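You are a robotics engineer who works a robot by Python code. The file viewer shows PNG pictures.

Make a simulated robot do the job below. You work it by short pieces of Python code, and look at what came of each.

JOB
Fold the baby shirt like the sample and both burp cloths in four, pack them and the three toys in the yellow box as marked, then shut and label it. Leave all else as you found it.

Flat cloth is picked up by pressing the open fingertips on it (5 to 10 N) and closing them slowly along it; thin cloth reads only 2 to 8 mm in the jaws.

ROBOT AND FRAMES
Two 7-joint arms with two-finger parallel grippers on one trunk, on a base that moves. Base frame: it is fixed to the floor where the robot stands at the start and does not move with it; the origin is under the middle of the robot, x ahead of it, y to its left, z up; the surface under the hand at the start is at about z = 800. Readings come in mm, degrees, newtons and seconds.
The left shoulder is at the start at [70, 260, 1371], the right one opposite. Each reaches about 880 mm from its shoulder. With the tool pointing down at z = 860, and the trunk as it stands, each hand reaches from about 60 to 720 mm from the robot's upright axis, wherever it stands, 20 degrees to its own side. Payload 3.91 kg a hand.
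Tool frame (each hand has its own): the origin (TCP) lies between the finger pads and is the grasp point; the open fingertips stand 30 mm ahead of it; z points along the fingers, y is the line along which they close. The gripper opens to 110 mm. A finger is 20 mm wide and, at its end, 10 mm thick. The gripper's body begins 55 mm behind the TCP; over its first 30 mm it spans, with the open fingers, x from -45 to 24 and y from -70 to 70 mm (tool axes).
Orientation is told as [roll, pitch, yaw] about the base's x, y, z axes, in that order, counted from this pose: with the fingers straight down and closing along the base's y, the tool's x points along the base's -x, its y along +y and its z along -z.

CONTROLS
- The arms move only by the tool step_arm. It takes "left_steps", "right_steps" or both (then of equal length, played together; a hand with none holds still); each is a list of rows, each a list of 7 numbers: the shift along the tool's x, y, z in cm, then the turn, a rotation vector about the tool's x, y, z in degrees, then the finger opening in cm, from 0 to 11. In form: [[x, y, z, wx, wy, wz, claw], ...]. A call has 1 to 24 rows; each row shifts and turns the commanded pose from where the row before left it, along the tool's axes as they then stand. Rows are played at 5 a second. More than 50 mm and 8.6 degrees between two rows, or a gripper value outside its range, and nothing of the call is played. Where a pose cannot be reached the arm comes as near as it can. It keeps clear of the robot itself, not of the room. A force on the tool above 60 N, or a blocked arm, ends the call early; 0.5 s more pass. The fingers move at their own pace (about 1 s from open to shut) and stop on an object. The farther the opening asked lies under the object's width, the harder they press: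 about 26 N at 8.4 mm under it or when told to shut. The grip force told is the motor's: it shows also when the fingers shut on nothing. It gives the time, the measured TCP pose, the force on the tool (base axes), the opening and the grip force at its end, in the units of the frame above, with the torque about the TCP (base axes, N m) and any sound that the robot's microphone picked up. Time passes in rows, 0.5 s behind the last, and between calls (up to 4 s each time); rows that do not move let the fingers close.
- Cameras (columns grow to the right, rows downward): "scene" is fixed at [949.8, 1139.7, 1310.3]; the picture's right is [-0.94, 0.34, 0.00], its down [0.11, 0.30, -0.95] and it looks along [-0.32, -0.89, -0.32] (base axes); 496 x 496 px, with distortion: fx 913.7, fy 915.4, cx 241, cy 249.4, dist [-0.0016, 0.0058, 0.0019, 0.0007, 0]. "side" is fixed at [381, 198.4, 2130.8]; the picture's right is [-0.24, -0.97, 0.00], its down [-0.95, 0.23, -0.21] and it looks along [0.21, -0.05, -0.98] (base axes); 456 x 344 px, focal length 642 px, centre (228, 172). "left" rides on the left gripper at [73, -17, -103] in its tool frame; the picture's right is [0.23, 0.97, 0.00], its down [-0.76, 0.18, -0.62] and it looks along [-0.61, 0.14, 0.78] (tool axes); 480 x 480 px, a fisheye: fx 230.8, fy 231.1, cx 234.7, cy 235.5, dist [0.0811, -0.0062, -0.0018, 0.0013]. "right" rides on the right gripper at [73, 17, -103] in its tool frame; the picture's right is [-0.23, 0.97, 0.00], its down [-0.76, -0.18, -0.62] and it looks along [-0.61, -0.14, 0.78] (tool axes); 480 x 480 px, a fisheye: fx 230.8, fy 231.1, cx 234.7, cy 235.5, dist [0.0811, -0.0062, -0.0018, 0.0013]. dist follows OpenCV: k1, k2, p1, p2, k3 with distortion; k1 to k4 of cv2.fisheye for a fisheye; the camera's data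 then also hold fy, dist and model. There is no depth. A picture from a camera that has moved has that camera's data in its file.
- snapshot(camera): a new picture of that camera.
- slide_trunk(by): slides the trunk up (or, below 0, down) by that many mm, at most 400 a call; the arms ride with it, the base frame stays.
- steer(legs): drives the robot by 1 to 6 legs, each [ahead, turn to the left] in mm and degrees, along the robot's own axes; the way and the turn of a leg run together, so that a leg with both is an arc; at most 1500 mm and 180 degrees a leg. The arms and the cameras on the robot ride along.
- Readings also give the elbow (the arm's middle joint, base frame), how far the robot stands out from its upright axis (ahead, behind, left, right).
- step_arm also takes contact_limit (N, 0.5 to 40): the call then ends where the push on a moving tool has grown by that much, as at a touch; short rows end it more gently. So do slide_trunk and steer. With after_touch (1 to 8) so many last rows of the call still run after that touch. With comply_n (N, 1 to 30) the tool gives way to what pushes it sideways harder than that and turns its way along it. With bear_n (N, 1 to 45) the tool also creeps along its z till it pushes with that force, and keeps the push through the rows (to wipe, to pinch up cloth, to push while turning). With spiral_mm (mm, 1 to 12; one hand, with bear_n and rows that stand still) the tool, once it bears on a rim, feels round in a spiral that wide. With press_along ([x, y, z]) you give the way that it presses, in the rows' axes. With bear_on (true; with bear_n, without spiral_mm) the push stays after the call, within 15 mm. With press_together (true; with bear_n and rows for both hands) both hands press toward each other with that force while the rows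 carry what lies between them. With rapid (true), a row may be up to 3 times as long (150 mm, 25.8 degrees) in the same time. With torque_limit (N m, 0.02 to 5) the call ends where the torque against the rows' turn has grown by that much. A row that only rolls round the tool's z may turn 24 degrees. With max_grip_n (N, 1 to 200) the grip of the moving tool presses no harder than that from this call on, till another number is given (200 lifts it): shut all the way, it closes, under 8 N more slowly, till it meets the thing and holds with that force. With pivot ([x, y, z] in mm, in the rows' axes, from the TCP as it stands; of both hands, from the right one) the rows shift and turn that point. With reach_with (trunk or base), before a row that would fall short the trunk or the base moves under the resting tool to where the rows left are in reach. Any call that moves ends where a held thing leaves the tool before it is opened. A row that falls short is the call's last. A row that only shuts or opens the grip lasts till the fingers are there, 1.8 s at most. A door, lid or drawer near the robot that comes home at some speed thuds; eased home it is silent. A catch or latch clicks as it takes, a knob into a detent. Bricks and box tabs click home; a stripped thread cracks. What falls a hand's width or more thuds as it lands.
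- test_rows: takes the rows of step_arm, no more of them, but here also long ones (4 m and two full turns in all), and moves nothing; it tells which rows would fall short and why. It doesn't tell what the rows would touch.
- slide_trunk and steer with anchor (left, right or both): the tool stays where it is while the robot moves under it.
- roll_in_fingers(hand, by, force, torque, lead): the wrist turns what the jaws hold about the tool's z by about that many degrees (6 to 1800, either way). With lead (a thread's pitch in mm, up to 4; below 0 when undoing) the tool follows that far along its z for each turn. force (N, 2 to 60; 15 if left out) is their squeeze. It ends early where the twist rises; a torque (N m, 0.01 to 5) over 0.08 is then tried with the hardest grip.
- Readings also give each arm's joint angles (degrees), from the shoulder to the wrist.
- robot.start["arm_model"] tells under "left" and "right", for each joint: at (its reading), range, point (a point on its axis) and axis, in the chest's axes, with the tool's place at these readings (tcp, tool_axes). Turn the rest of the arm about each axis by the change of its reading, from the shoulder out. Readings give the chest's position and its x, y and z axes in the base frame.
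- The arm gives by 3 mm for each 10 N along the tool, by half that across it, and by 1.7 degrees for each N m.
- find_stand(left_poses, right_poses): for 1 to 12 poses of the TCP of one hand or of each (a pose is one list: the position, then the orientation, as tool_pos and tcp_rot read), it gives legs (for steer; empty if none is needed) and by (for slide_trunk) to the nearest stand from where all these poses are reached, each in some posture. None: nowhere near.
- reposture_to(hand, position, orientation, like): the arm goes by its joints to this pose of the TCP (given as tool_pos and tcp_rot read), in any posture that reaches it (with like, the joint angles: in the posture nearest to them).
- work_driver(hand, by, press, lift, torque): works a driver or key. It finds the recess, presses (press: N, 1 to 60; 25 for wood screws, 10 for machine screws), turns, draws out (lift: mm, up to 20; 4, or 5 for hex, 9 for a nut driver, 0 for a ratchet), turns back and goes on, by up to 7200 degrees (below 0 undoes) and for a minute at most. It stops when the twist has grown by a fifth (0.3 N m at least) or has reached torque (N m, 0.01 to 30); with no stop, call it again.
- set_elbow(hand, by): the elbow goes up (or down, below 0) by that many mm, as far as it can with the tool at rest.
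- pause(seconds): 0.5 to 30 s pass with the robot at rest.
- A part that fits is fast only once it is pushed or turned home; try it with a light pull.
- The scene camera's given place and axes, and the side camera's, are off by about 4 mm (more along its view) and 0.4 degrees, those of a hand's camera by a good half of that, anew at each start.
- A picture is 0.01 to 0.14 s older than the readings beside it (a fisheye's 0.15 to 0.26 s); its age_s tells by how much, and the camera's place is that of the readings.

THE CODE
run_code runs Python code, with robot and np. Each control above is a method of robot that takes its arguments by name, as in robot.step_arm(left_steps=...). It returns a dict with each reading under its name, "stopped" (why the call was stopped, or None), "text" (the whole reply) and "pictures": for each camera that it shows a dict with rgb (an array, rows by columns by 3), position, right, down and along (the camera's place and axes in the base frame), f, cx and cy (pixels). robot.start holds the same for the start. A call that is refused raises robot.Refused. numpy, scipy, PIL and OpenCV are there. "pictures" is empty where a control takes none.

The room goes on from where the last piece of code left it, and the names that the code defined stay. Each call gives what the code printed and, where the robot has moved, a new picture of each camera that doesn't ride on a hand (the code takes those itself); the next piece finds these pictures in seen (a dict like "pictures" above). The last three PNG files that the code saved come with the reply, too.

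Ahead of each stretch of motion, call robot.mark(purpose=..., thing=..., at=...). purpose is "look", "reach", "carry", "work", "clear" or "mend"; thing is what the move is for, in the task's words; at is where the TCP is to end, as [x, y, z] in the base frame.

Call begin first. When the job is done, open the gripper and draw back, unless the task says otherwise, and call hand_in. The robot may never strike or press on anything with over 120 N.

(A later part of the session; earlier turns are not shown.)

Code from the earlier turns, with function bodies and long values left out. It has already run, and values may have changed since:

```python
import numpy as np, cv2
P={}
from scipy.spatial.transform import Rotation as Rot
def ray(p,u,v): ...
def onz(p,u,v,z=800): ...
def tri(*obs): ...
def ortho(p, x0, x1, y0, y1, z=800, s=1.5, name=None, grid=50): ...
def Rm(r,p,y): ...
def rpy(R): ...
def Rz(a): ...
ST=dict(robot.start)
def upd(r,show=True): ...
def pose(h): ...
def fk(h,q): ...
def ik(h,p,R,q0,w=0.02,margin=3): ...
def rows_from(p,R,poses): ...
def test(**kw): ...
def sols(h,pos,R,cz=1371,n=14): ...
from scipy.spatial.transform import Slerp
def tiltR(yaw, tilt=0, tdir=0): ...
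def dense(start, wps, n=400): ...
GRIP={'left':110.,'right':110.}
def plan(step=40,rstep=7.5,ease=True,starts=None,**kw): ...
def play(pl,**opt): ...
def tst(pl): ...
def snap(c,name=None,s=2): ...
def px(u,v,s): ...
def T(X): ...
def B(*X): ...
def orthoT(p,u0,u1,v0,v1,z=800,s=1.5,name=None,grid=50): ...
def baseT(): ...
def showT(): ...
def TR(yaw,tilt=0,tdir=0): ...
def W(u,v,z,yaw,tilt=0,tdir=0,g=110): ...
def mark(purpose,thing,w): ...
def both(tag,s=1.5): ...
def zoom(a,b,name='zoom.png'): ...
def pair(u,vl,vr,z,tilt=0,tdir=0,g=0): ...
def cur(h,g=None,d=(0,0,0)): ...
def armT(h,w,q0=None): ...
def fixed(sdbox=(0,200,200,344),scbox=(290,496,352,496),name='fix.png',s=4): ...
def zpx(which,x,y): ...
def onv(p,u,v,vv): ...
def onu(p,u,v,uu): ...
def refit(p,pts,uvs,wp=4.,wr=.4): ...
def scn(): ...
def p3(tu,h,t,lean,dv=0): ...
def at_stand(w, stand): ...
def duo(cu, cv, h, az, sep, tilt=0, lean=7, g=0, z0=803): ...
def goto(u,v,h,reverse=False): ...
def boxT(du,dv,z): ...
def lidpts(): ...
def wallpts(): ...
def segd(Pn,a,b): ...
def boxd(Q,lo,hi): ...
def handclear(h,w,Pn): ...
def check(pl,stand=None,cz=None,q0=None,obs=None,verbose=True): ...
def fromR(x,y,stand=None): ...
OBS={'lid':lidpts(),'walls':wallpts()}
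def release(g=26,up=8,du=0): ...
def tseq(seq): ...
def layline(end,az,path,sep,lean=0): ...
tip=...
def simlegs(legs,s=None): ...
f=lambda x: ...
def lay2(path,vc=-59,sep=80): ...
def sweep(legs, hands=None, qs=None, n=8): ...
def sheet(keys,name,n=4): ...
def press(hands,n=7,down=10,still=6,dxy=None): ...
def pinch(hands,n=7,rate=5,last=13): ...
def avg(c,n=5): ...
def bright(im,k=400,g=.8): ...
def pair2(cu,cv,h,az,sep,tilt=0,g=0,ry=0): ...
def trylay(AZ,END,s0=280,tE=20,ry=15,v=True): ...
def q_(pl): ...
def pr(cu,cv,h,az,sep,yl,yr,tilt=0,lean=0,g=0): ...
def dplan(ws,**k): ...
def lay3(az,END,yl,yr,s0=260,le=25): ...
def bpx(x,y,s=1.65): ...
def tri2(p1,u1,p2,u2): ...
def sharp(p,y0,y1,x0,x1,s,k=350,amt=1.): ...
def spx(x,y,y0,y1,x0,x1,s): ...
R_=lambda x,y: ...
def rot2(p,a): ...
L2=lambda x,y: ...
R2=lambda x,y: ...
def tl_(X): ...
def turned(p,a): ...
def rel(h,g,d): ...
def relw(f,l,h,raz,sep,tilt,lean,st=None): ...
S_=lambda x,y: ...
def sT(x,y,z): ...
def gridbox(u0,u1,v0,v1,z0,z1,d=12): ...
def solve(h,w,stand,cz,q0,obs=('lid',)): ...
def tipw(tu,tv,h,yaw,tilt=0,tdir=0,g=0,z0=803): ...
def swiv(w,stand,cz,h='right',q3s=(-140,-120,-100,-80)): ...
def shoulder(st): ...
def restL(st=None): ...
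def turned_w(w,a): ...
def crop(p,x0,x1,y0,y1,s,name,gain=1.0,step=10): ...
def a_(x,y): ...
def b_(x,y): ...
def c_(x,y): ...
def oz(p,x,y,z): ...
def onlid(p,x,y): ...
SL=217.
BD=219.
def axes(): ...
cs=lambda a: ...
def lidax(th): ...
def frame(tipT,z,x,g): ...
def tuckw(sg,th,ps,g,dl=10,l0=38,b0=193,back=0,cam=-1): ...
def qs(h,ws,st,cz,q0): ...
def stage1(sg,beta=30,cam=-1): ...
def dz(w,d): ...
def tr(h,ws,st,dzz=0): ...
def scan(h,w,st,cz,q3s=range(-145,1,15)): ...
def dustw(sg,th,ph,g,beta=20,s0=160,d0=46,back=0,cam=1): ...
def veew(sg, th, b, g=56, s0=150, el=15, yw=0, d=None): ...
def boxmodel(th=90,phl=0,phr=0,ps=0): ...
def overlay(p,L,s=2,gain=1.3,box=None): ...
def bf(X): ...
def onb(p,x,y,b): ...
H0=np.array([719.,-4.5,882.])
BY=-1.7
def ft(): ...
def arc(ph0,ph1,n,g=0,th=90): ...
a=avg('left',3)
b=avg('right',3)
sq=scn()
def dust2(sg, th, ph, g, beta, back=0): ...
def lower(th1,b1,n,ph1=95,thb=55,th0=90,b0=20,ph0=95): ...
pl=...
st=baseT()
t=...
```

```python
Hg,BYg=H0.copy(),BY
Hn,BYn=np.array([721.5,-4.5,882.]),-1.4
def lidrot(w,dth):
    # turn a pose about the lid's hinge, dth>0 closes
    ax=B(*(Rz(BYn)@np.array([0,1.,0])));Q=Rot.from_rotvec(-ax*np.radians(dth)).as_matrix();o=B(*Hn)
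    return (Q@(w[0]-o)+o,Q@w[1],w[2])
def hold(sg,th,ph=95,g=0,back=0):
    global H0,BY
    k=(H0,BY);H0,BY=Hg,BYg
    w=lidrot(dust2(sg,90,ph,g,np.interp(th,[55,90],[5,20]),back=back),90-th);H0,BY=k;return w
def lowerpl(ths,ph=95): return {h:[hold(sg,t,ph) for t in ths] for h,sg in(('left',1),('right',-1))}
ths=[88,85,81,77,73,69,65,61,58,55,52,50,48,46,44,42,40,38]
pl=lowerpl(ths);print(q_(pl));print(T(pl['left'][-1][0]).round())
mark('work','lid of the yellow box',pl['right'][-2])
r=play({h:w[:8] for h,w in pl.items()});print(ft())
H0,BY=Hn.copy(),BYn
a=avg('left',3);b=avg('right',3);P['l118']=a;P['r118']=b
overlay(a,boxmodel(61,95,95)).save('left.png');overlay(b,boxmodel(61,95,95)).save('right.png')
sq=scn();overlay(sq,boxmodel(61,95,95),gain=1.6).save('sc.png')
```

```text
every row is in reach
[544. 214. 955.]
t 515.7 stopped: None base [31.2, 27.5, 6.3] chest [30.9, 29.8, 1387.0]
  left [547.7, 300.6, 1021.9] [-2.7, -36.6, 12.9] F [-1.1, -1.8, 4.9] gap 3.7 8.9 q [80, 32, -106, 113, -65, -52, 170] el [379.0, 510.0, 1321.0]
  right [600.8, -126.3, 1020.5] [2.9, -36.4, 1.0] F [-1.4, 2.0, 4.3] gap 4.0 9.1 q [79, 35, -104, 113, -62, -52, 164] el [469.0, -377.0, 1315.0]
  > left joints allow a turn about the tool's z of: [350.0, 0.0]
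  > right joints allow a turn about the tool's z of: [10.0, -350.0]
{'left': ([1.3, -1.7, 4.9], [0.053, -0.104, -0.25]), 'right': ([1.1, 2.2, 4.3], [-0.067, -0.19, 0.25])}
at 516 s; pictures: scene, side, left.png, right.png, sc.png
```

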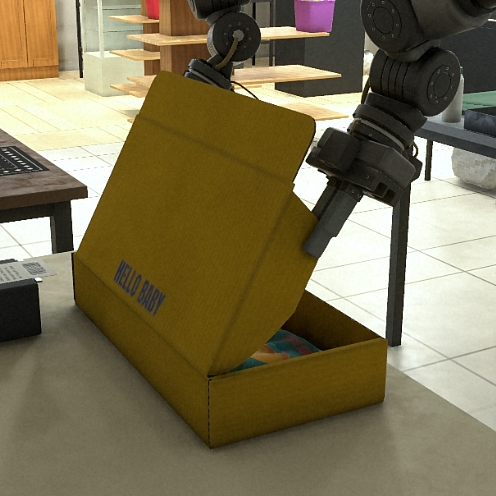

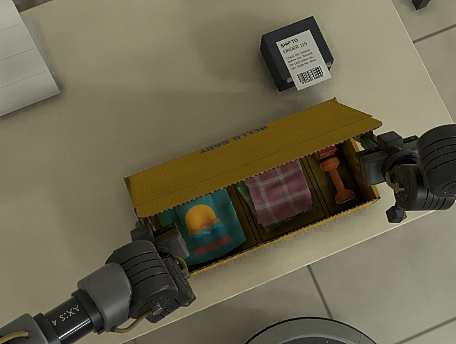

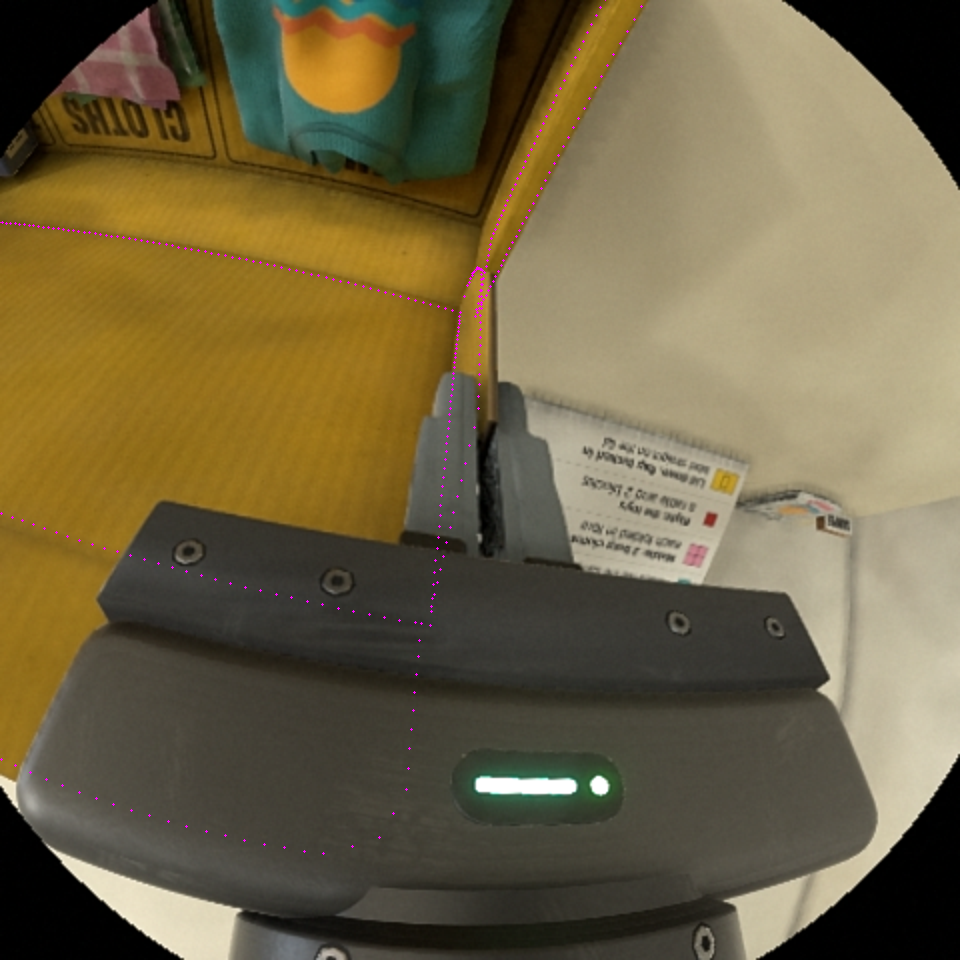

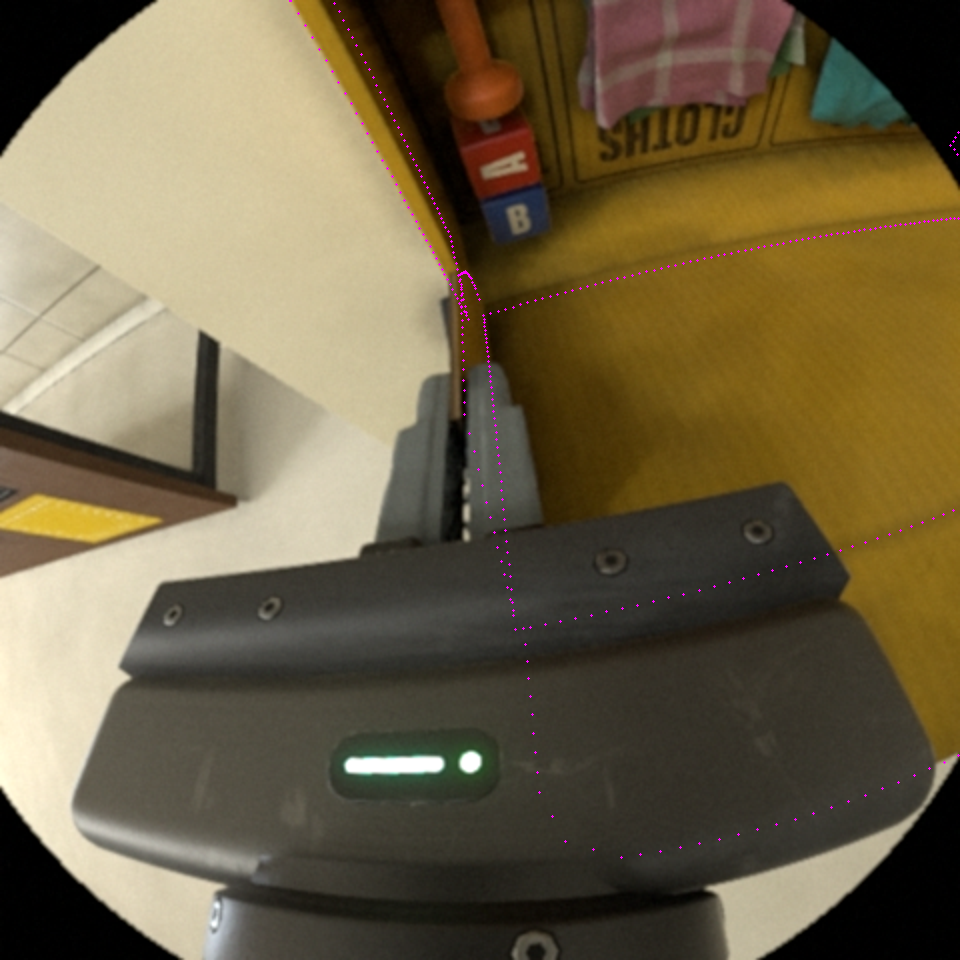

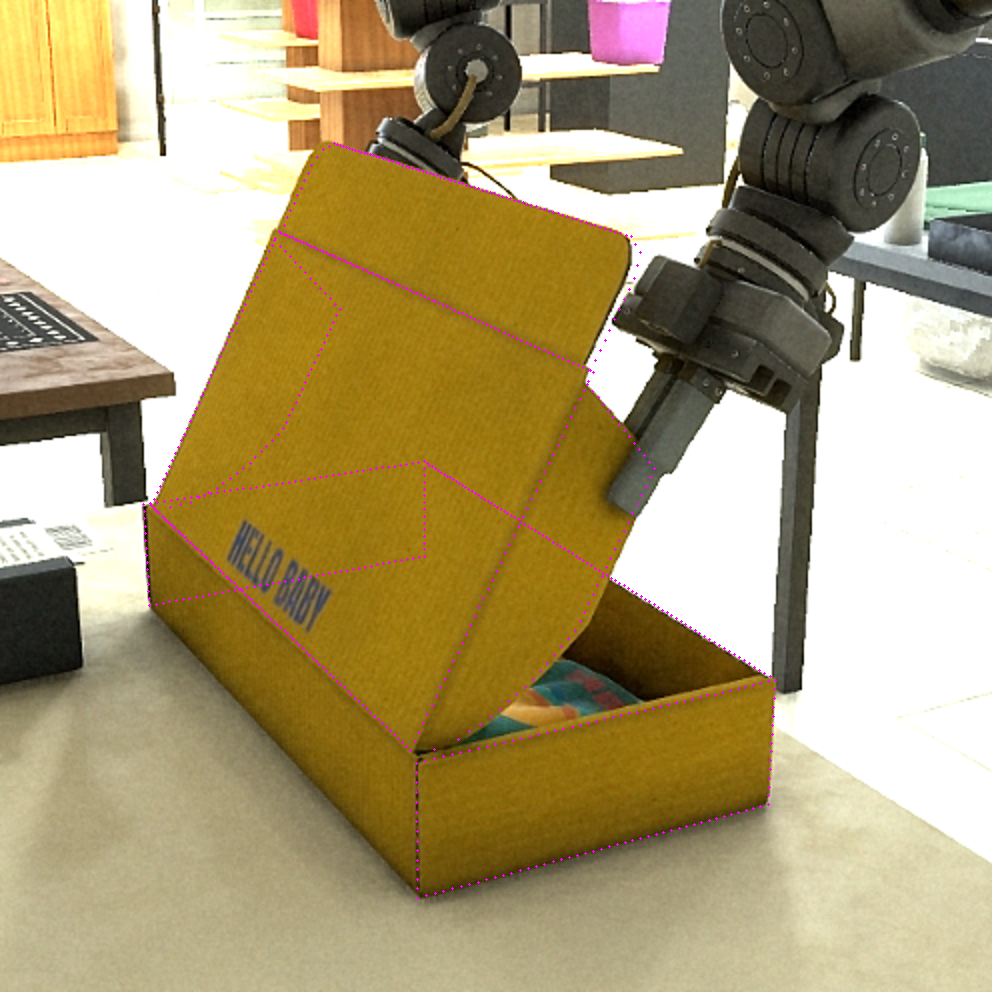

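```python
def inward(w,sg,d): return (w[0]-B(*(sg*d*axes()[1])),w[1],w[2])
ths=[58,55,52,50,48,46,44,42,40,38]
pl={h:[inward(hold(sg,t),sg,2.2) for t in ths] for h,sg in(('left',1),('right',-1))}
t=q_(pl);print(t)
if 'every row' in t:
    r=play({h:w[:5] for h,w in pl.items()});print(ft())
    mx=max(np.linalg.norm(ST[h+'_force']) for h in('left','right'))
    pl2={h:w[5:] for h,w in pl.items()};t=q_(pl2);print(t,mx)
    if 'every row' in t and mx<10 and not r['stopped']:
        r=play(pl2);print(ft())
a=avg('left',3);b=avg('right',3);P['l119']=a;P['r119']=b
for h,sg in(('left',1),('right',-1)): print(h,bf(tip(h)).round(1),bf(T(pl[h][-1][0]+30*pl[h][-1][1][:,2])).round(1))
overlay(a,boxmodel(38,95,95)).save('left.png');overlay(b,boxmodel(38,95,95)).save('right.png')
sq=scn();overlay(sq,boxmodel(38,95,95),gain=1.6).save('sc.png')
```

```text
every row is in reach
t 517.1 stopped: None base [31.3, 27.5, 6.3] chest [31.9, 30.0, 1387.7]
  left [522.3, 294.4, 984.5] [-4.5, -46.7, 14.3] F [1.1, -0.7, 2.5] gap 3.1 6.3 q [70, 36, -110, 116, -41, -73, 152] el [349.9, 526.0, 1268.0]
  right [574.2, -127.8, 983.0] [4.5, -46.4, 0.3] F [-1.1, 1.0, 1.3] gap 3.1 6.7 q [74, 38, -117, 116, -26, -70, 140] el [451.0, -396.0, 1284.0]
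  > left joints allow a turn about the tool's z of: [360.0, -200.0]
  > right joints allow a turn about the tool's z of: [190.0, -350.0]
{'left': ([-1.0, -0.8, 2.5], [-0.011, -0.072, -0.2]), 'right': ([1.0, 1.1, 1.3], [0.051, -0.004, 0.15])}
every row is in reach 2.819574435974337
t 518.7 stopped: None base [31.2, 27.5, 6.3] chest [31.4, 29.9, 1388.2]
  left [505.1, 291.7, 955.7] [-5.5, -56.5, 15.0] F [0.1, 0.9, 0.1] gap 3.1 6.6 q [82, 16, -147, 114, -26, -84, 174] el [421.0, 426.0, 1311.0]
  right [558.1, -129.1, 954.2] [8.2, -56.8, -3.2] F [-1.3, 0.7, 5.1] gap 3.1 6.7 q [66, 27, -147, 109, 79, -72, 68] el [449.0, -343.0, 1222.0]
  > left joints allow a turn about the tool's z of: [360.0, 0.0]
  > right joints allow a turn about the tool's z of: [130.0, -240.0]
{'left': ([-0.2, 0.9, 0.1], [0.041, -0.085, -0.14]), 'right': ([1.2, 0.9, 5.1], [0.063, 0.058, 0.13])}
left [158.3 212.5  57.2] [157.2 212.6  57.1]
right [ 159.  -212.4   55.9] [ 158.5 -212.2   55.3]
at 519 s; pictures: scene, side, left.png, right.png, sc.png
```

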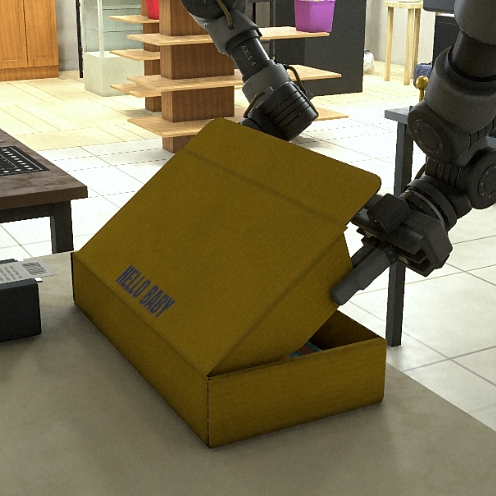

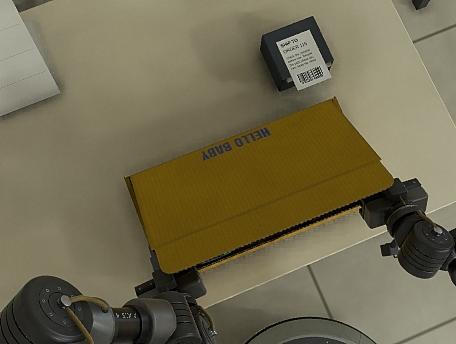

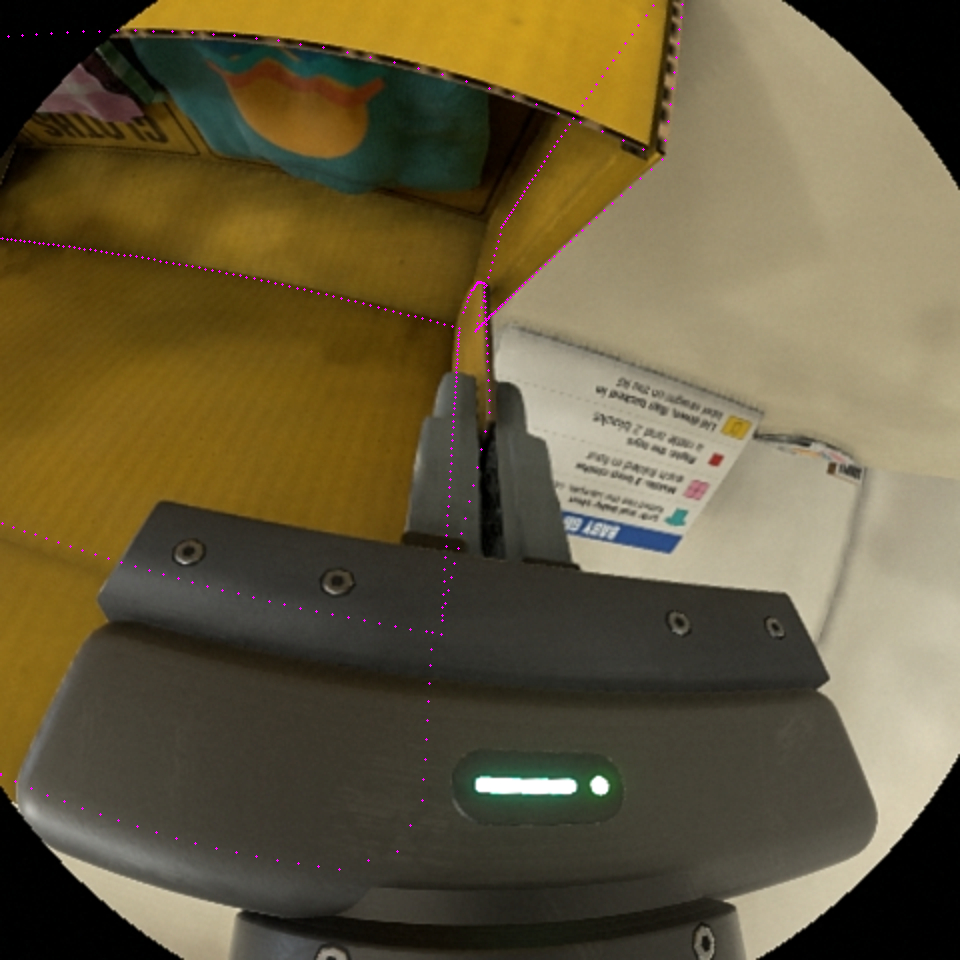

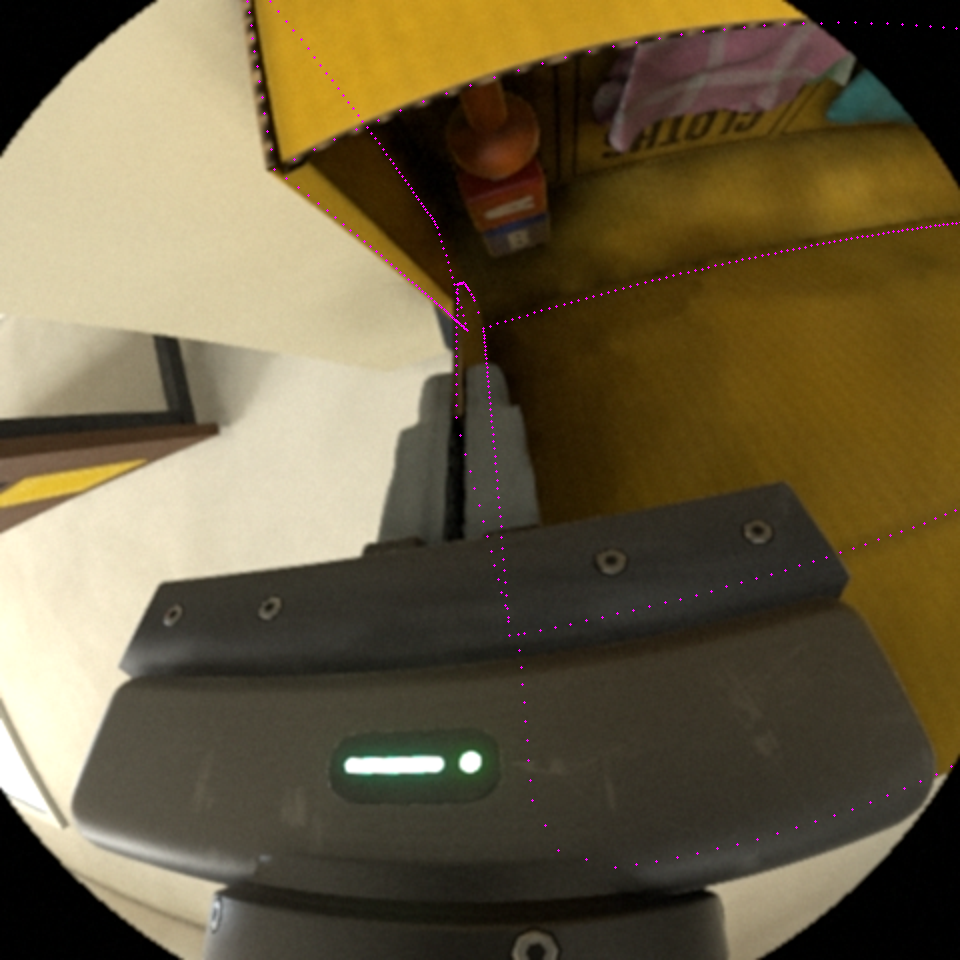

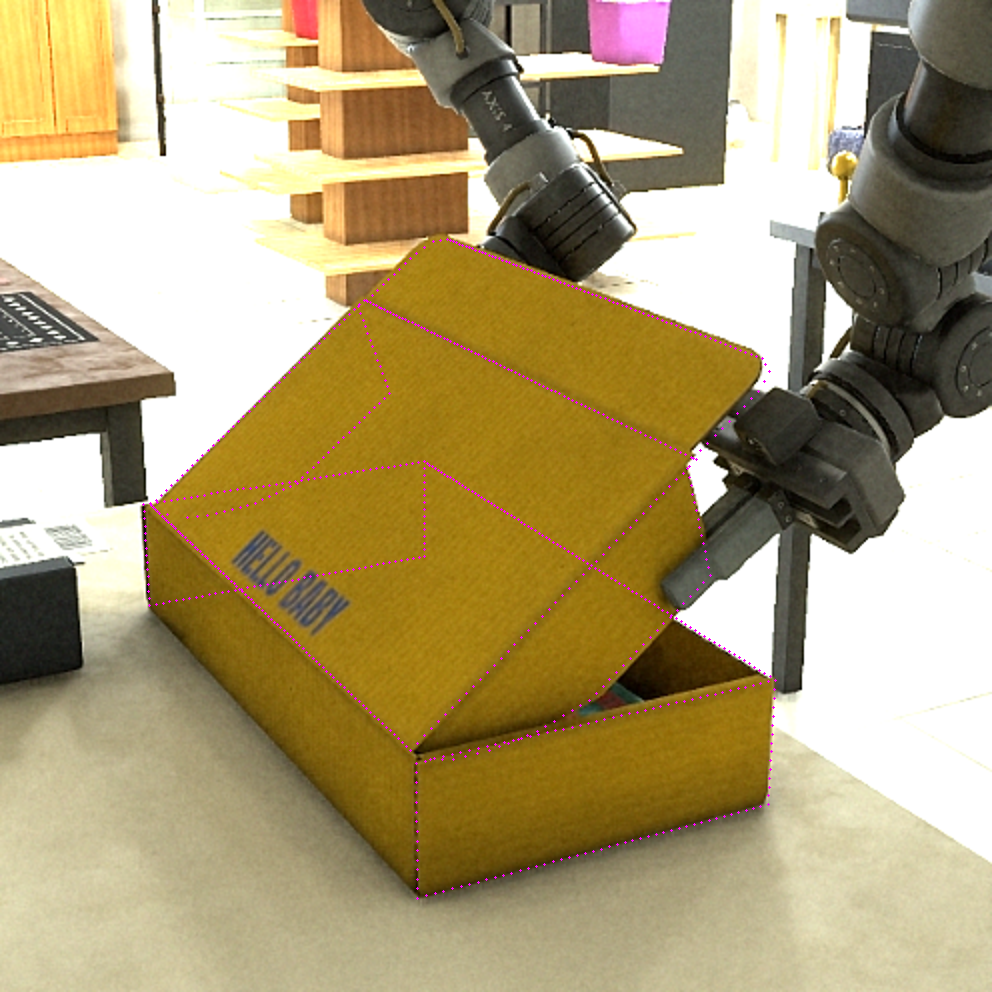

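```python
def lidpts(th,phl=90,phr=90,ps=0):
    A,Bv,Z=axes();es,en=lidax(th);c,s_=cs(ps);et=c*es+s_*en;Pn=[]
    for b in np.arange(-216,217,8):
        Pn+=[H0+b*Bv+s*es for s in np.arange(0,218,8)]+[H0+b*Bv+SL*es+l*et for l in np.arange(0,73,8)]
    for sg in(1,-1):
        for d in np.arange(3,68,8):
            Pn+=[H0+sg*BD*Bv+s*es+d*en for s in np.arange(np.interp(d,[0,26,40,55,67],[0,13,30,56,89]),211-.358*d,6)]
    return np.array(Pn)
def wallpts():
    A,Bv,Z=axes();Pn=[]
    for z in(-2,-25,-50):
        Pn+=[H0+a*A+b*Bv+z*Z for a in(-2,224) for b in np.arange(-230,231,8)]+[H0+a*A+b*Bv+z*Z for b in(-230,230) for a in np.arange(0,225,8)]
    return np.array(Pn)
OBS['lid']=lidpts(38);OBS['walls']=wallpts()
OBS['table']=np.array([[u,v,801.] for u in np.arange(435,900,20) for v in np.arange(-460,600,20)])
def tuckw(sg,th,ps,g,dl=0,l0=48,b0=201,back=0,cam=-1,dn=0):
    A,Bv,Z=axes();es,en=lidax(th);c,s=cs(ps);et=c*es+s*en;nt=-s*es+c*en;cb,sb=cs(dl)
    bk=cb*sg*Bv+sb*et;return frame(H0+SL*es+l0*et+sg*b0*Bv+back*bk+dn*nt,-bk,cam*et,g)
def slerpw(w0,w1,t,tipT,g):
    R=Slerp([0,1],Rot.from_matrix([w0[1],w1[1]]))(t).as_matrix();return (B(*tipT)-30*R[:,2],R,g)
def bt(a,b,z): A,Bv,Z=axes();return H0+a*A+b*Bv+z*Z
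w0=cur('right',16);w1=(w0[0]-50*w0[1][:,2]+B(0,-4,-6),w0[1],18)
pre=tuckw(-1,38,0,32,back=45)
print(np.degrees(Rot.from_matrix(pre[1]@w0[1].T).magnitude()),bf(T(w1[0]+30*w1[1][:,2])).round(),bf(T(pre[0]+30*pre[1][:,2])).round())
ws=[w1,slerpw(w0,pre,.12,bt(215,-275,92),22),slerpw(w0,pre,.55,bt(218,-300,125),28),slerpw(w0,pre,.9,bt(212,-275,158),32),pre]
pl=plan(right=ws,starts={'right':w0});print(len(pl['right']),q_(pl));check(pl)
fol=[tuckw(-1,38,0,3)]+[tuckw(-1,t,p,3) for t,p in((37,25),(35,50),(32,75),(27,103),(20,103),(15.5,101))]
print(q_({'right':pl['right'][1::2]+fol}))
```

```text
120.66813627723519 [ 201. -216.   77.] [ 209. -246.  163.]
19 every row is in reach
right err 0 {'lid': (0, 'fing', 0), 'walls': (56, 'fing', 0), 'disp': (248, 'fing', 0), 'table': (107, 'cam', 11)} q [61, 50, -121, 71, 50, 66, 32] elbow [ 303. -524. 1247.]
every row is in reach
at 519 s; pictures: scene, side
```

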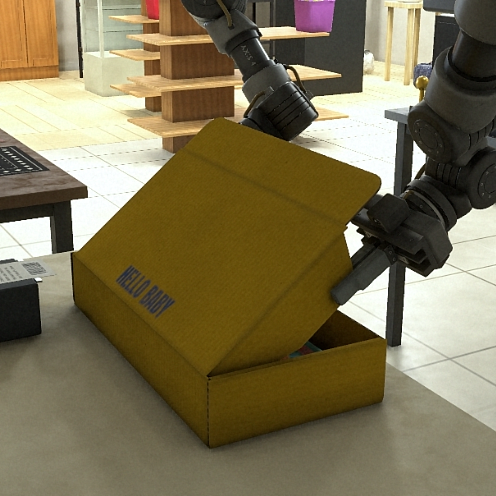

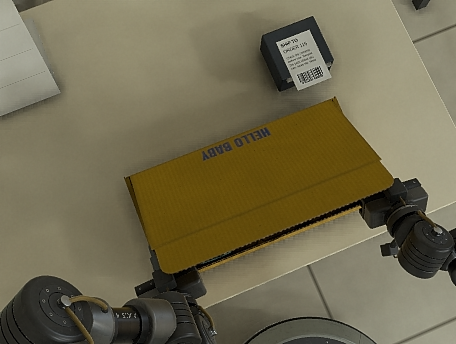

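```python
w0=cur('right',21);w1=(w0[0]-48*w0[1][:,2]+B(0,-6,-5),w0[1],22)
ws=[w1,slerpw(w0,pre,.12,bt(215,-275,92),24),slerpw(w0,pre,.55,bt(218,-300,125),28),slerpw(w0,pre,.9,bt(212,-275,158),32),pre]
pl=plan(right=ws,starts={'right':w0},rstep=8.3)
cl=[min(handclear('right',w,OBS['lid']).items(),key=lambda x:x[1]) for w in pl['right']];print([(k[0],round(v)) for k,v in cl])
if min(v for k,v in cl[3:])>6:
    mark('clear','right side flap of the lid',w1)
    r=robot.step_arm(right_steps=[[0,0,0,0,0,0,2.1]]);GRIP['right']=21;upd(r,False);print(ft())
    mark('reach','tuck flap of the lid',tuckw(-1,38,0,3))
    r=play(pl);print(ft())
    b=avg('right',4);P['r120']=b
    overlay(b,boxmodel(38,92,90)).save('right.png')
    sq=scn();overlay(sq,boxmodel(38,92,90),gain=1.6).save('sc.png')
```

```text
[('f', 2), ('f', 21), ('f', 34), ('f', 51), ('f', 59), ('f', 67), ('f', 73), ('f', 77), ('f', 79), ('f', 80), ('f', 78), ('f', 73), ('f', 68), ('f', 63), ('f', 60), ('f', 43), ('f', 34)]
{'left': ([-0.7, 1.4, 2.8], [0.069, 0.009, -0.14]), 'right': ([1.4, -1.0, 1.1], [0.002, 0.061, 0.0])}
t 525.2 stopped: None base [31.2, 27.5, 6.3] chest [31.5, 29.7, 1388.2]
  left [504.9, 290.9, 955.9] [-5.4, -56.4, 14.9] F [-0.2, 0.5, 2.2] gap 3.1 6.2 q [82, 16, -147, 114, -26, -84, 174] el [420.0, 427.0, 1311.0]
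  right [542.5, -195.4, 1045.7] [-89.7, -38.3, -172.9] F [-0.8, -3.0, 1.8] gap 33.0 0.0 q [52, 56, -94, 77, 3, 69, 1] el [349.0, -493.0, 1240.0]
  > right joints allow a turn about the tool's z of: [230.0, -220.0]
{'left': ([0.1, 0.5, 2.2], [0.031, -0.006, -0.17]), 'right': ([1.2, -2.9, 1.8], [0.288, 0.037, -0.19])}
at 525 s; pictures: scene, side, right.png, sc.png
```

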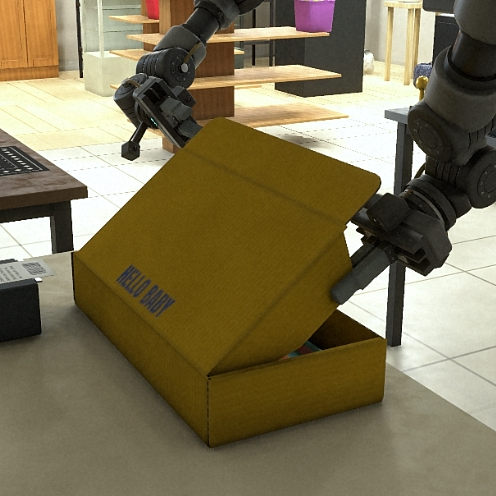

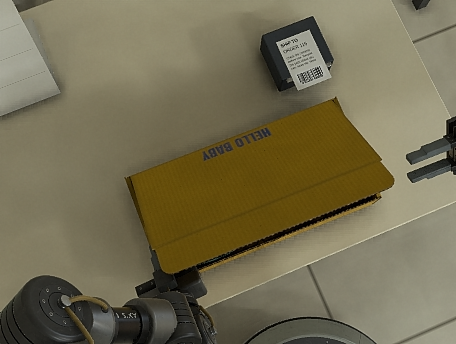

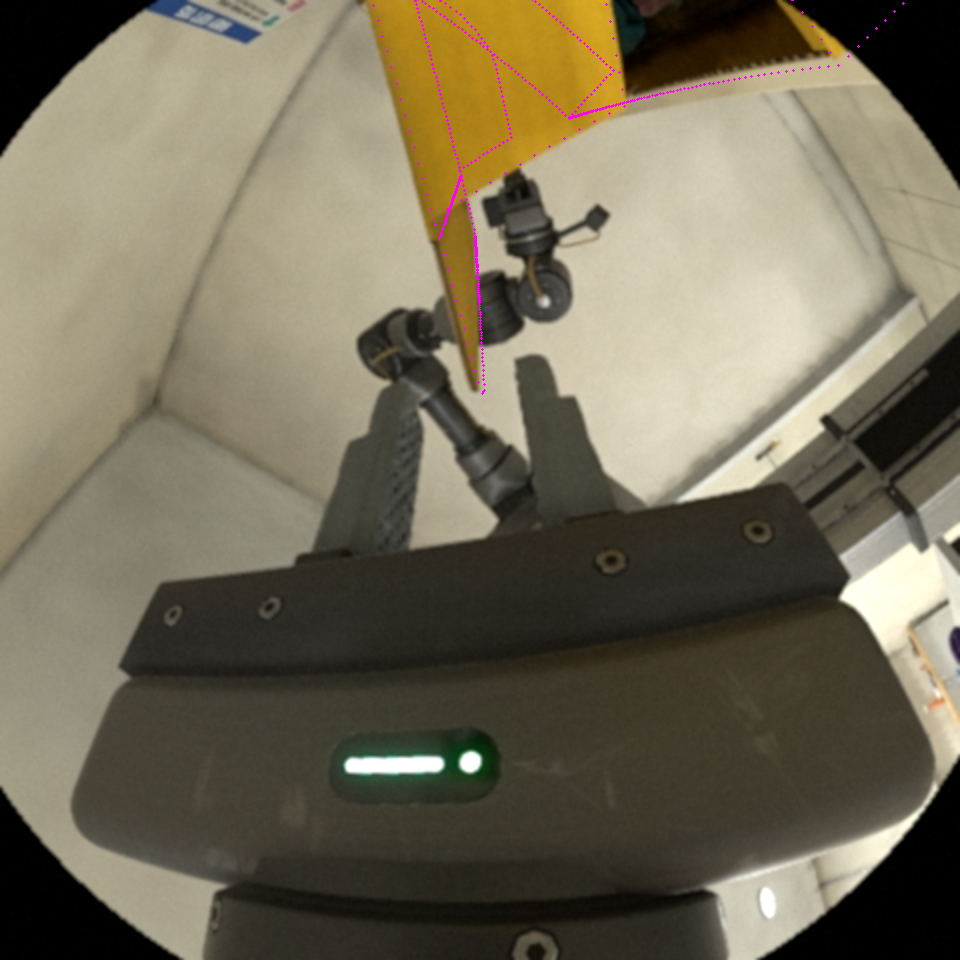

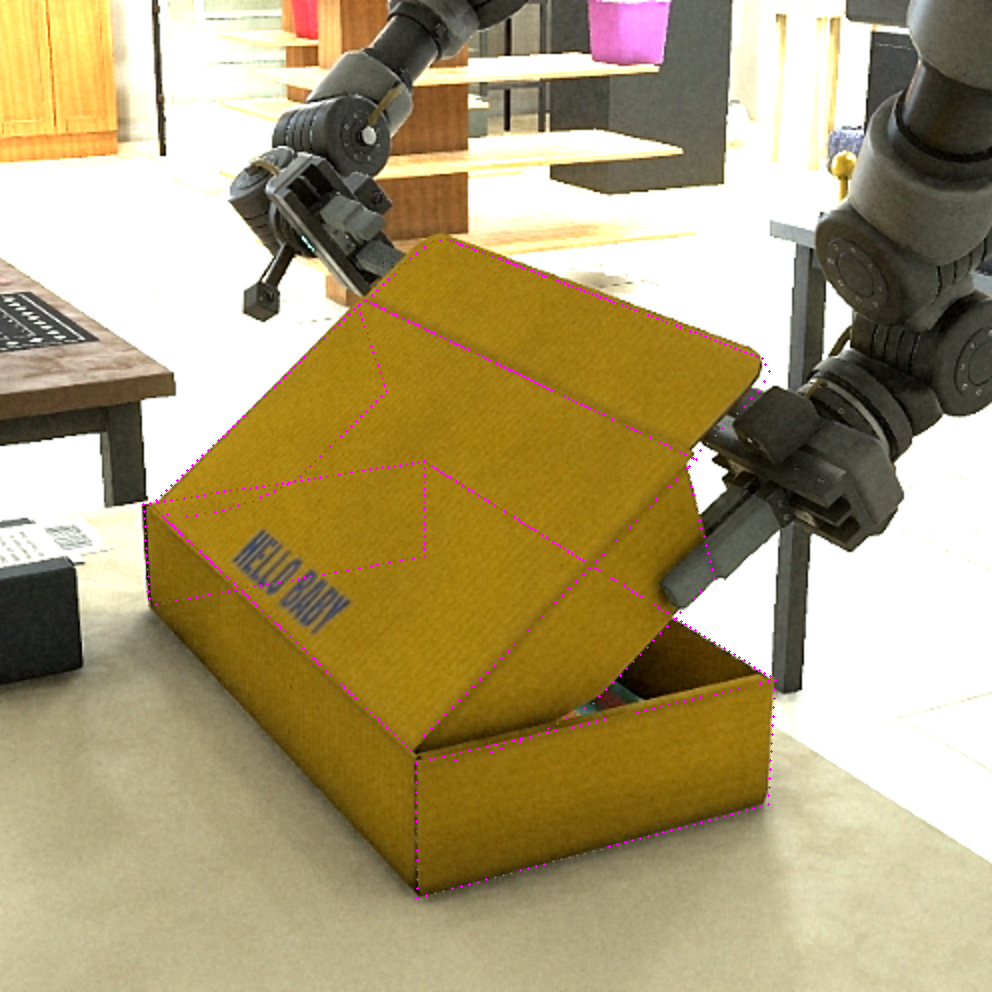

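```python
b=P['r120']
crop(b,190,330,30,210,6,'a.png',1.1)
overlay(b,boxmodel(38,90,90),s=6,gain=1.1,box=(190,330,30,210)).save('b.png')
print(bf(T(b['position'])))
```

```text
[ 161.17860206 -379.28064437  105.1       ]
at 525 s; pictures: a.png, b.png
```

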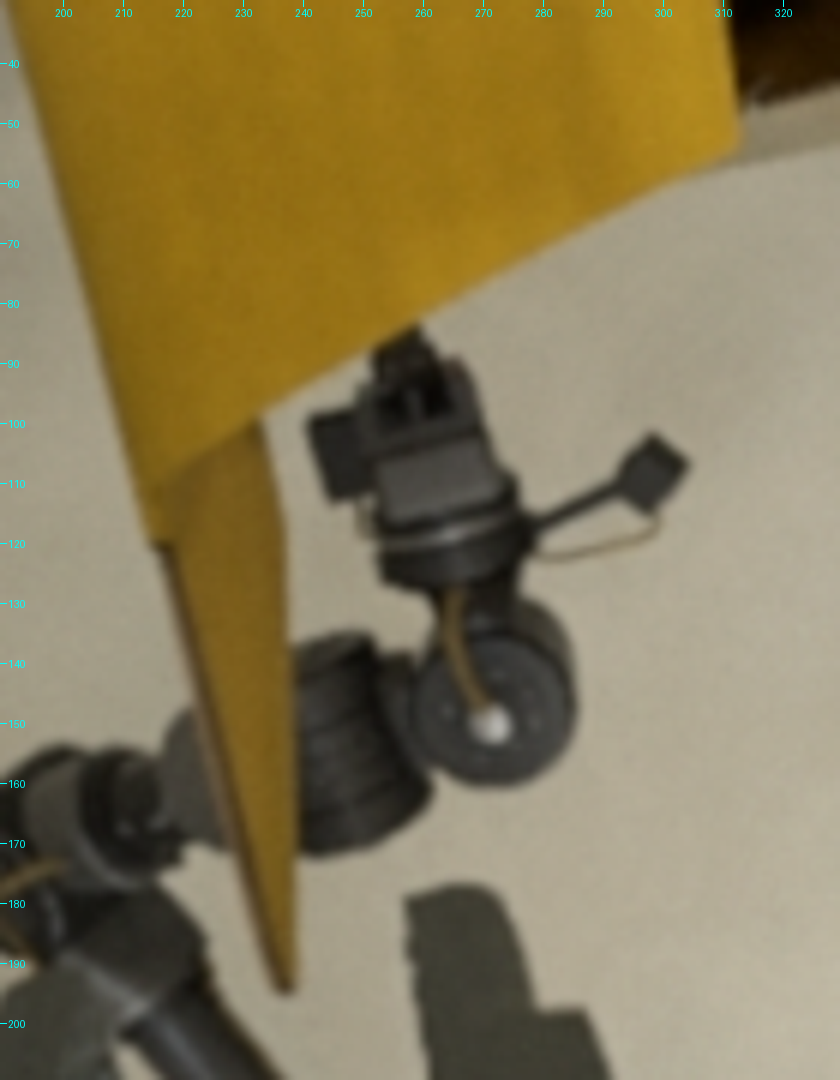

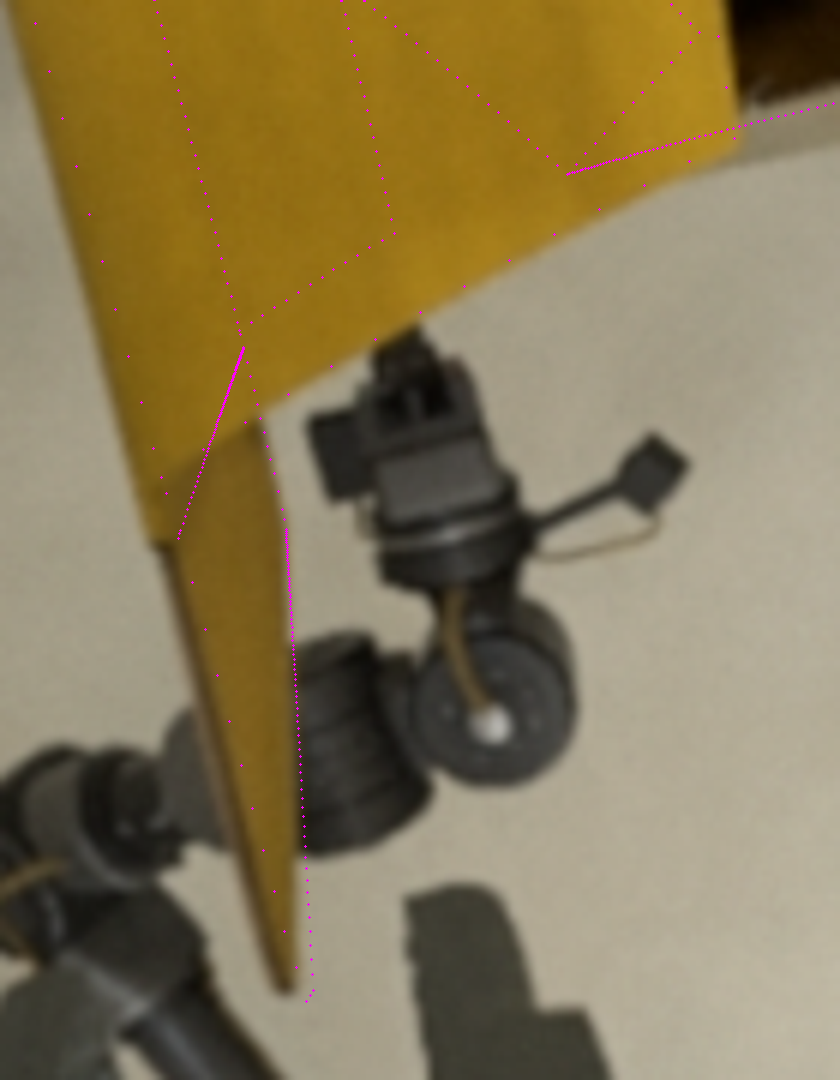

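```python
def tk(th,ps,g=0,**k): return tuckw(-1,th,ps,g,**{**dict(l0=47,b0=200,dn=-1.5),**k})
mark('reach','tuck flap of the lid',tk(38.2,0))
r=play(plan(step=22,right=[tk(38.2,0,20)]));print(ft())
if not r['stopped']:
    r=robot.step_arm(right_steps=[[0,0,0,0,0,0,0]],max_grip_n=200);GRIP['right']=0;upd(r,True);print(ft())
b=avg('right',3);P['r121']=b;overlay(b,boxmodel(38.2,90,90)).save('right.png')
# left hand's way out
w0=cur('left',21);w1=(w0[0]-46*w0[1][:,2]+B(0,6,-4),w0[1],22)
hov=frame(bt(190,120,175),B(0,0,0)*0+np.array([0.12,-0.3,-1.]),np.array([-.3,1.,0]),0)
wsl=[w1,slerpw(w0,hov,.15,bt(222,280,95),20),slerpw(w0,hov,.5,bt(215,315,150),10),slerpw(w0,hov,.85,bt(195,280,205),3)]
pll=plan(left=wsl,starts={'left':w0},rstep=8.3);print(len(pll['left']),q_(pll))
cl=[min(handclear('left',w,OBS['lid']).items(),key=lambda x:x[1]) for w in pll['left']];print([(k[0],round(v)) for k,v in cl])
```

```text
t 526.5 stopped: None base [31.2, 27.5, 6.3] chest [31.5, 29.7, 1388.2]
  left [505.0, 290.8, 955.9] [-5.4, -56.3, 14.9] F [-0.1, 0.1, 2.0] gap 2.9 6.5 q [82, 16, -147, 114, -26, -84, 174] el [420.0, 427.0, 1311.0]
  right [538.0, -150.0, 1046.4] [-90.3, -38.1, -172.4] F [-0.3, -3.0, 1.8] gap 22.0 0.0 q [52, 53, -93, 81, 3, 63, 0] el [358.0, -481.0, 1232.0]
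  > right joints allow a turn about the tool's z of: [220.0, -210.0]
{'left': ([0.1, 0.1, 2.0], [0.004, -0.03, -0.17]), 'right': ([0.7, -2.9, 1.8], [0.307, 0.039, -0.11])}
t 527.3 stopped: None base [31.2, 27.5, 6.3] chest [31.5, 29.8, 1388.2]
  left [504.9, 290.8, 955.9] [-5.4, -56.3, 14.9] F [-0.3, -0.6, 2.1] gap 2.9 6.5 q [82, 16, -147, 114, -26, -84, 174] el [420.0, 427.0, 1311.0]
  right [538.1, -149.8, 1046.2] [-90.3, -38.2, -172.4] F [-0.5, -2.4, 2.1] gap 2.2 26.2 q [52, 53, -93, 81, 3, 63, 0] el [358.0, -481.0, 1232.0]
  > right joints allow a turn about the tool's z of: [220.0, -210.0]
{'left': ([0.4, -0.6, 2.1], [0.011, -0.009, -0.17]), 'right': ([0.8, -2.3, 2.1], [0.348, 0.115, -0.13])}
12 left hand would fall short: row 3, 4, 5, 6, 7, 8, 9, 10, 11, 12 (row 3: joint 3, 7 at its end (1 is at the shoulder); short by 34.0 mm and 5.0 degrees; another posture of the arm reaches the last pose; with reach_with the robot looks for a place from which the rows are in reach)
[('f', 5), ('f', 22), ('f', 37), ('f', 57), ('b', 64), ('b', 73), ('f', 79), ('f', 78), ('f', 74), ('f', 69), ('f', 63), ('f', 60)]
at 527 s; pictures: scene, side, right.png
```

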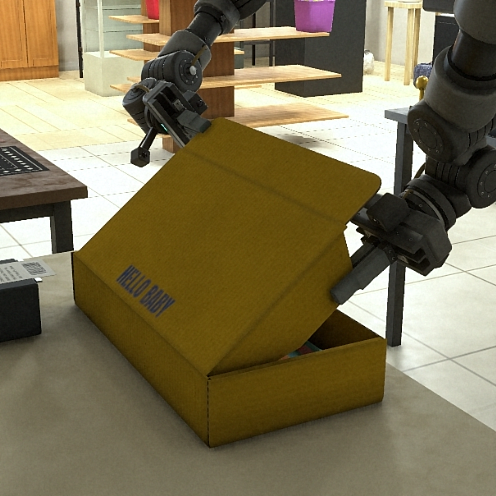

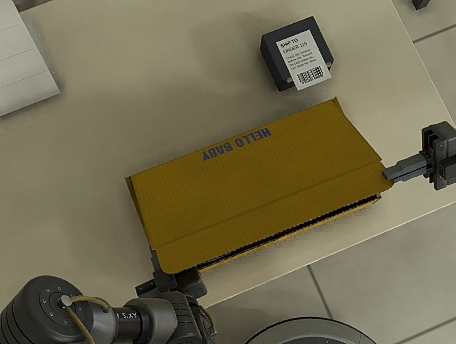

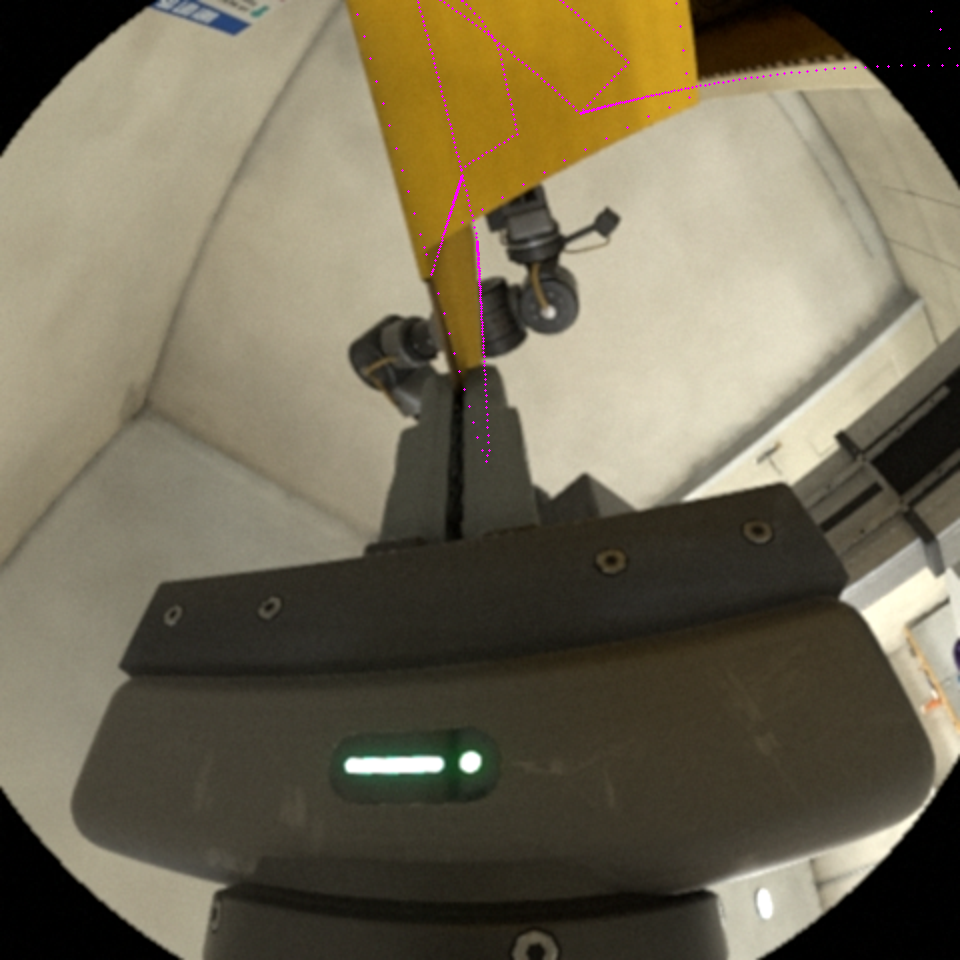

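```python
def lw(tipb,R,g): return (B(*bt(*tipb))-30*R[:,2],R,g)
R0=pose('left')[1];t0=bf(tip('left'));print(t0.round())
def rl(roll,untilt,yaw=0):
    ax=B(*axes()[1]);return Rz(yaw)@Rot.from_rotvec(ax*np.radians(untilt)).as_matrix()@R0@Rot.from_rotvec([0,0,np.radians(roll)]).as_matrix()
w0=cur('left',21)
Rn=TR(-70,12,-60)
for name,ws in {
 'a':[lw((190,215,70),rl(8,0),22),lw((205,255,80),rl(25,3),22),lw((205,300,105),rl(45,15),18),lw((200,300,160),Rn,8)],
 'b':[lw((190,215,70),rl(8,0),22),lw((205,265,78),rl(30,0),22),lw((200,310,100),rl(50,20),18),lw((195,300,160),Rn,8)],
 'c':[lw((188,215,62),rl(8,2),22),lw((198,265,66),rl(25,10),22),lw((195,310,90),rl(45,28),18),lw((195,300,160),Rn,8)],
 'd':[lw((188,215,62),rl(-8,2),22),lw((198,265,66),rl(-25,10),22),lw((195,310,90),rl(-45,28),18),lw((195,300,160),Rn,8)]}.items():
    pll=plan(left=ws,starts={'left':w0},rstep=8.3);print(name,len(pll['left']),q_(pll)[:200])
    cl=[min(handclear('left',w,OBS['lid']).items(),key=lambda x:x[1]) for w in pll['left']];print([(k[0],round(v)) for k,v in cl],round(min(min(handclear('left',w,OBS['walls']).values()) for w in pll['left'])))
print(T(rl(0,20)[:,2]).round(2),T(R0[:,2]).round(2))
```

```text
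[156. 217.  85.]
a 20 every row is in reach
[('f', 1), ('f', 3), ('f', 4), ('f', 5), ('f', 6), ('f', 7), ('f', 8), ('f', 12), ('f', 19), ('f', 26), ('b', 30), ('b', 36), ('b', 46), ('b', 61), ('f', 72), ('f', 70), ('f', 69), ('f', 69), ('f', 70), ('f', 71)] 13
b 22 every row is in reach
[('f', 1), ('f', 3), ('f', 4), ('f', 5), ('f', 6), ('f', 6), ('f', 7), ('f', 9), ('f', 15), ('f', 21), ('f', 32), ('b', 39), ('b', 42), ('b', 46), ('b', 55), ('b', 68), ('f', 76), ('f', 74), ('f', 72), ('f', 71), ('f', 71), ('f', 72)] 13
c 21 every row is in reach
[('f', 1), ('f', 3), ('f', 4), ('f', 5), ('f', 6), ('f', 6), ('f', 7), ('f', 7), ('f', 7), ('f', 17), ('b', 29), ('b', 36), ('b', 41), ('b', 50), ('b', 65), ('f', 72), ('f', 75), ('f', 72), ('f', 71), ('f', 71), ('f', 72)] 13
d 26 every row is in reach
[('f', 1), ('f', 3), ('f', 4), ('f', 4), ('f', 5), ('f', 6), ('f', 7), ('f', 9), ('f', 7), ('b', 11), ('b', 15), ('b', 15), ('b', 34), ('b', 36), ('b', 37), ('b', 43), ('b', 51), ('b', 61), ('b', 71), ('f', 73), ('f', 73), ('f', 72), ('f', 71), ('f', 71), ('f', 71), ('f', 72)] 13
[ 0.59  0.   -0.8 ] [ 0.83 -0.   -0.55]
at 527 s; pictures: scene, side
```

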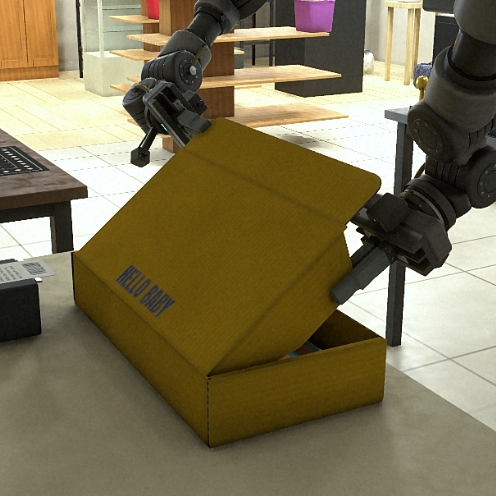

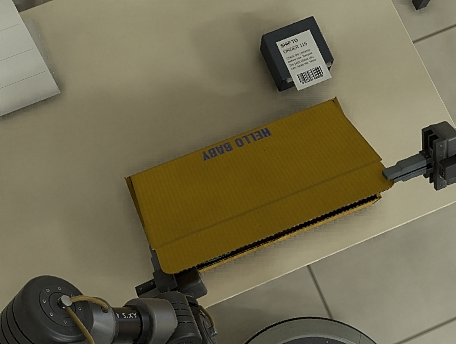

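```python
import types
used=set()
for k_,f_ in list(globals().items()):
    if isinstance(f_,types.FunctionType) and f_.__globals__ is globals():
        def names(c):
            s=set(c.co_names)
            for x in c.co_consts:
                if isinstance(x,types.CodeType): s|=names(x)
            return s
        used|={n for n in names(f_.__code__) if n in globals() and not callable(globals()[n]) and not isinstance(globals()[n],types.ModuleType)}
print(sorted(used))
R0=np.diag([-1.,1,-1]);print(bf(tip('left')).round(1),bf(tip('right')).round(1))
```

```text
['AM', 'BD', 'BOX', 'BY', 'BYg', 'BYn', 'GRIP', 'H0', 'Hg', 'Hn', 'LP', 'OBS', 'P', 'R0', 'RL', 'SC', 'SL', 'ST', 'TH', 'ax', 'n', 'pL', 'r_', 'rng', 'robot', 'sd', 'x']
[158.6 211.6  57.3] [ 206.8 -200.1  164.3]
at 527 s; pictures: none, as the robot has not moved
```

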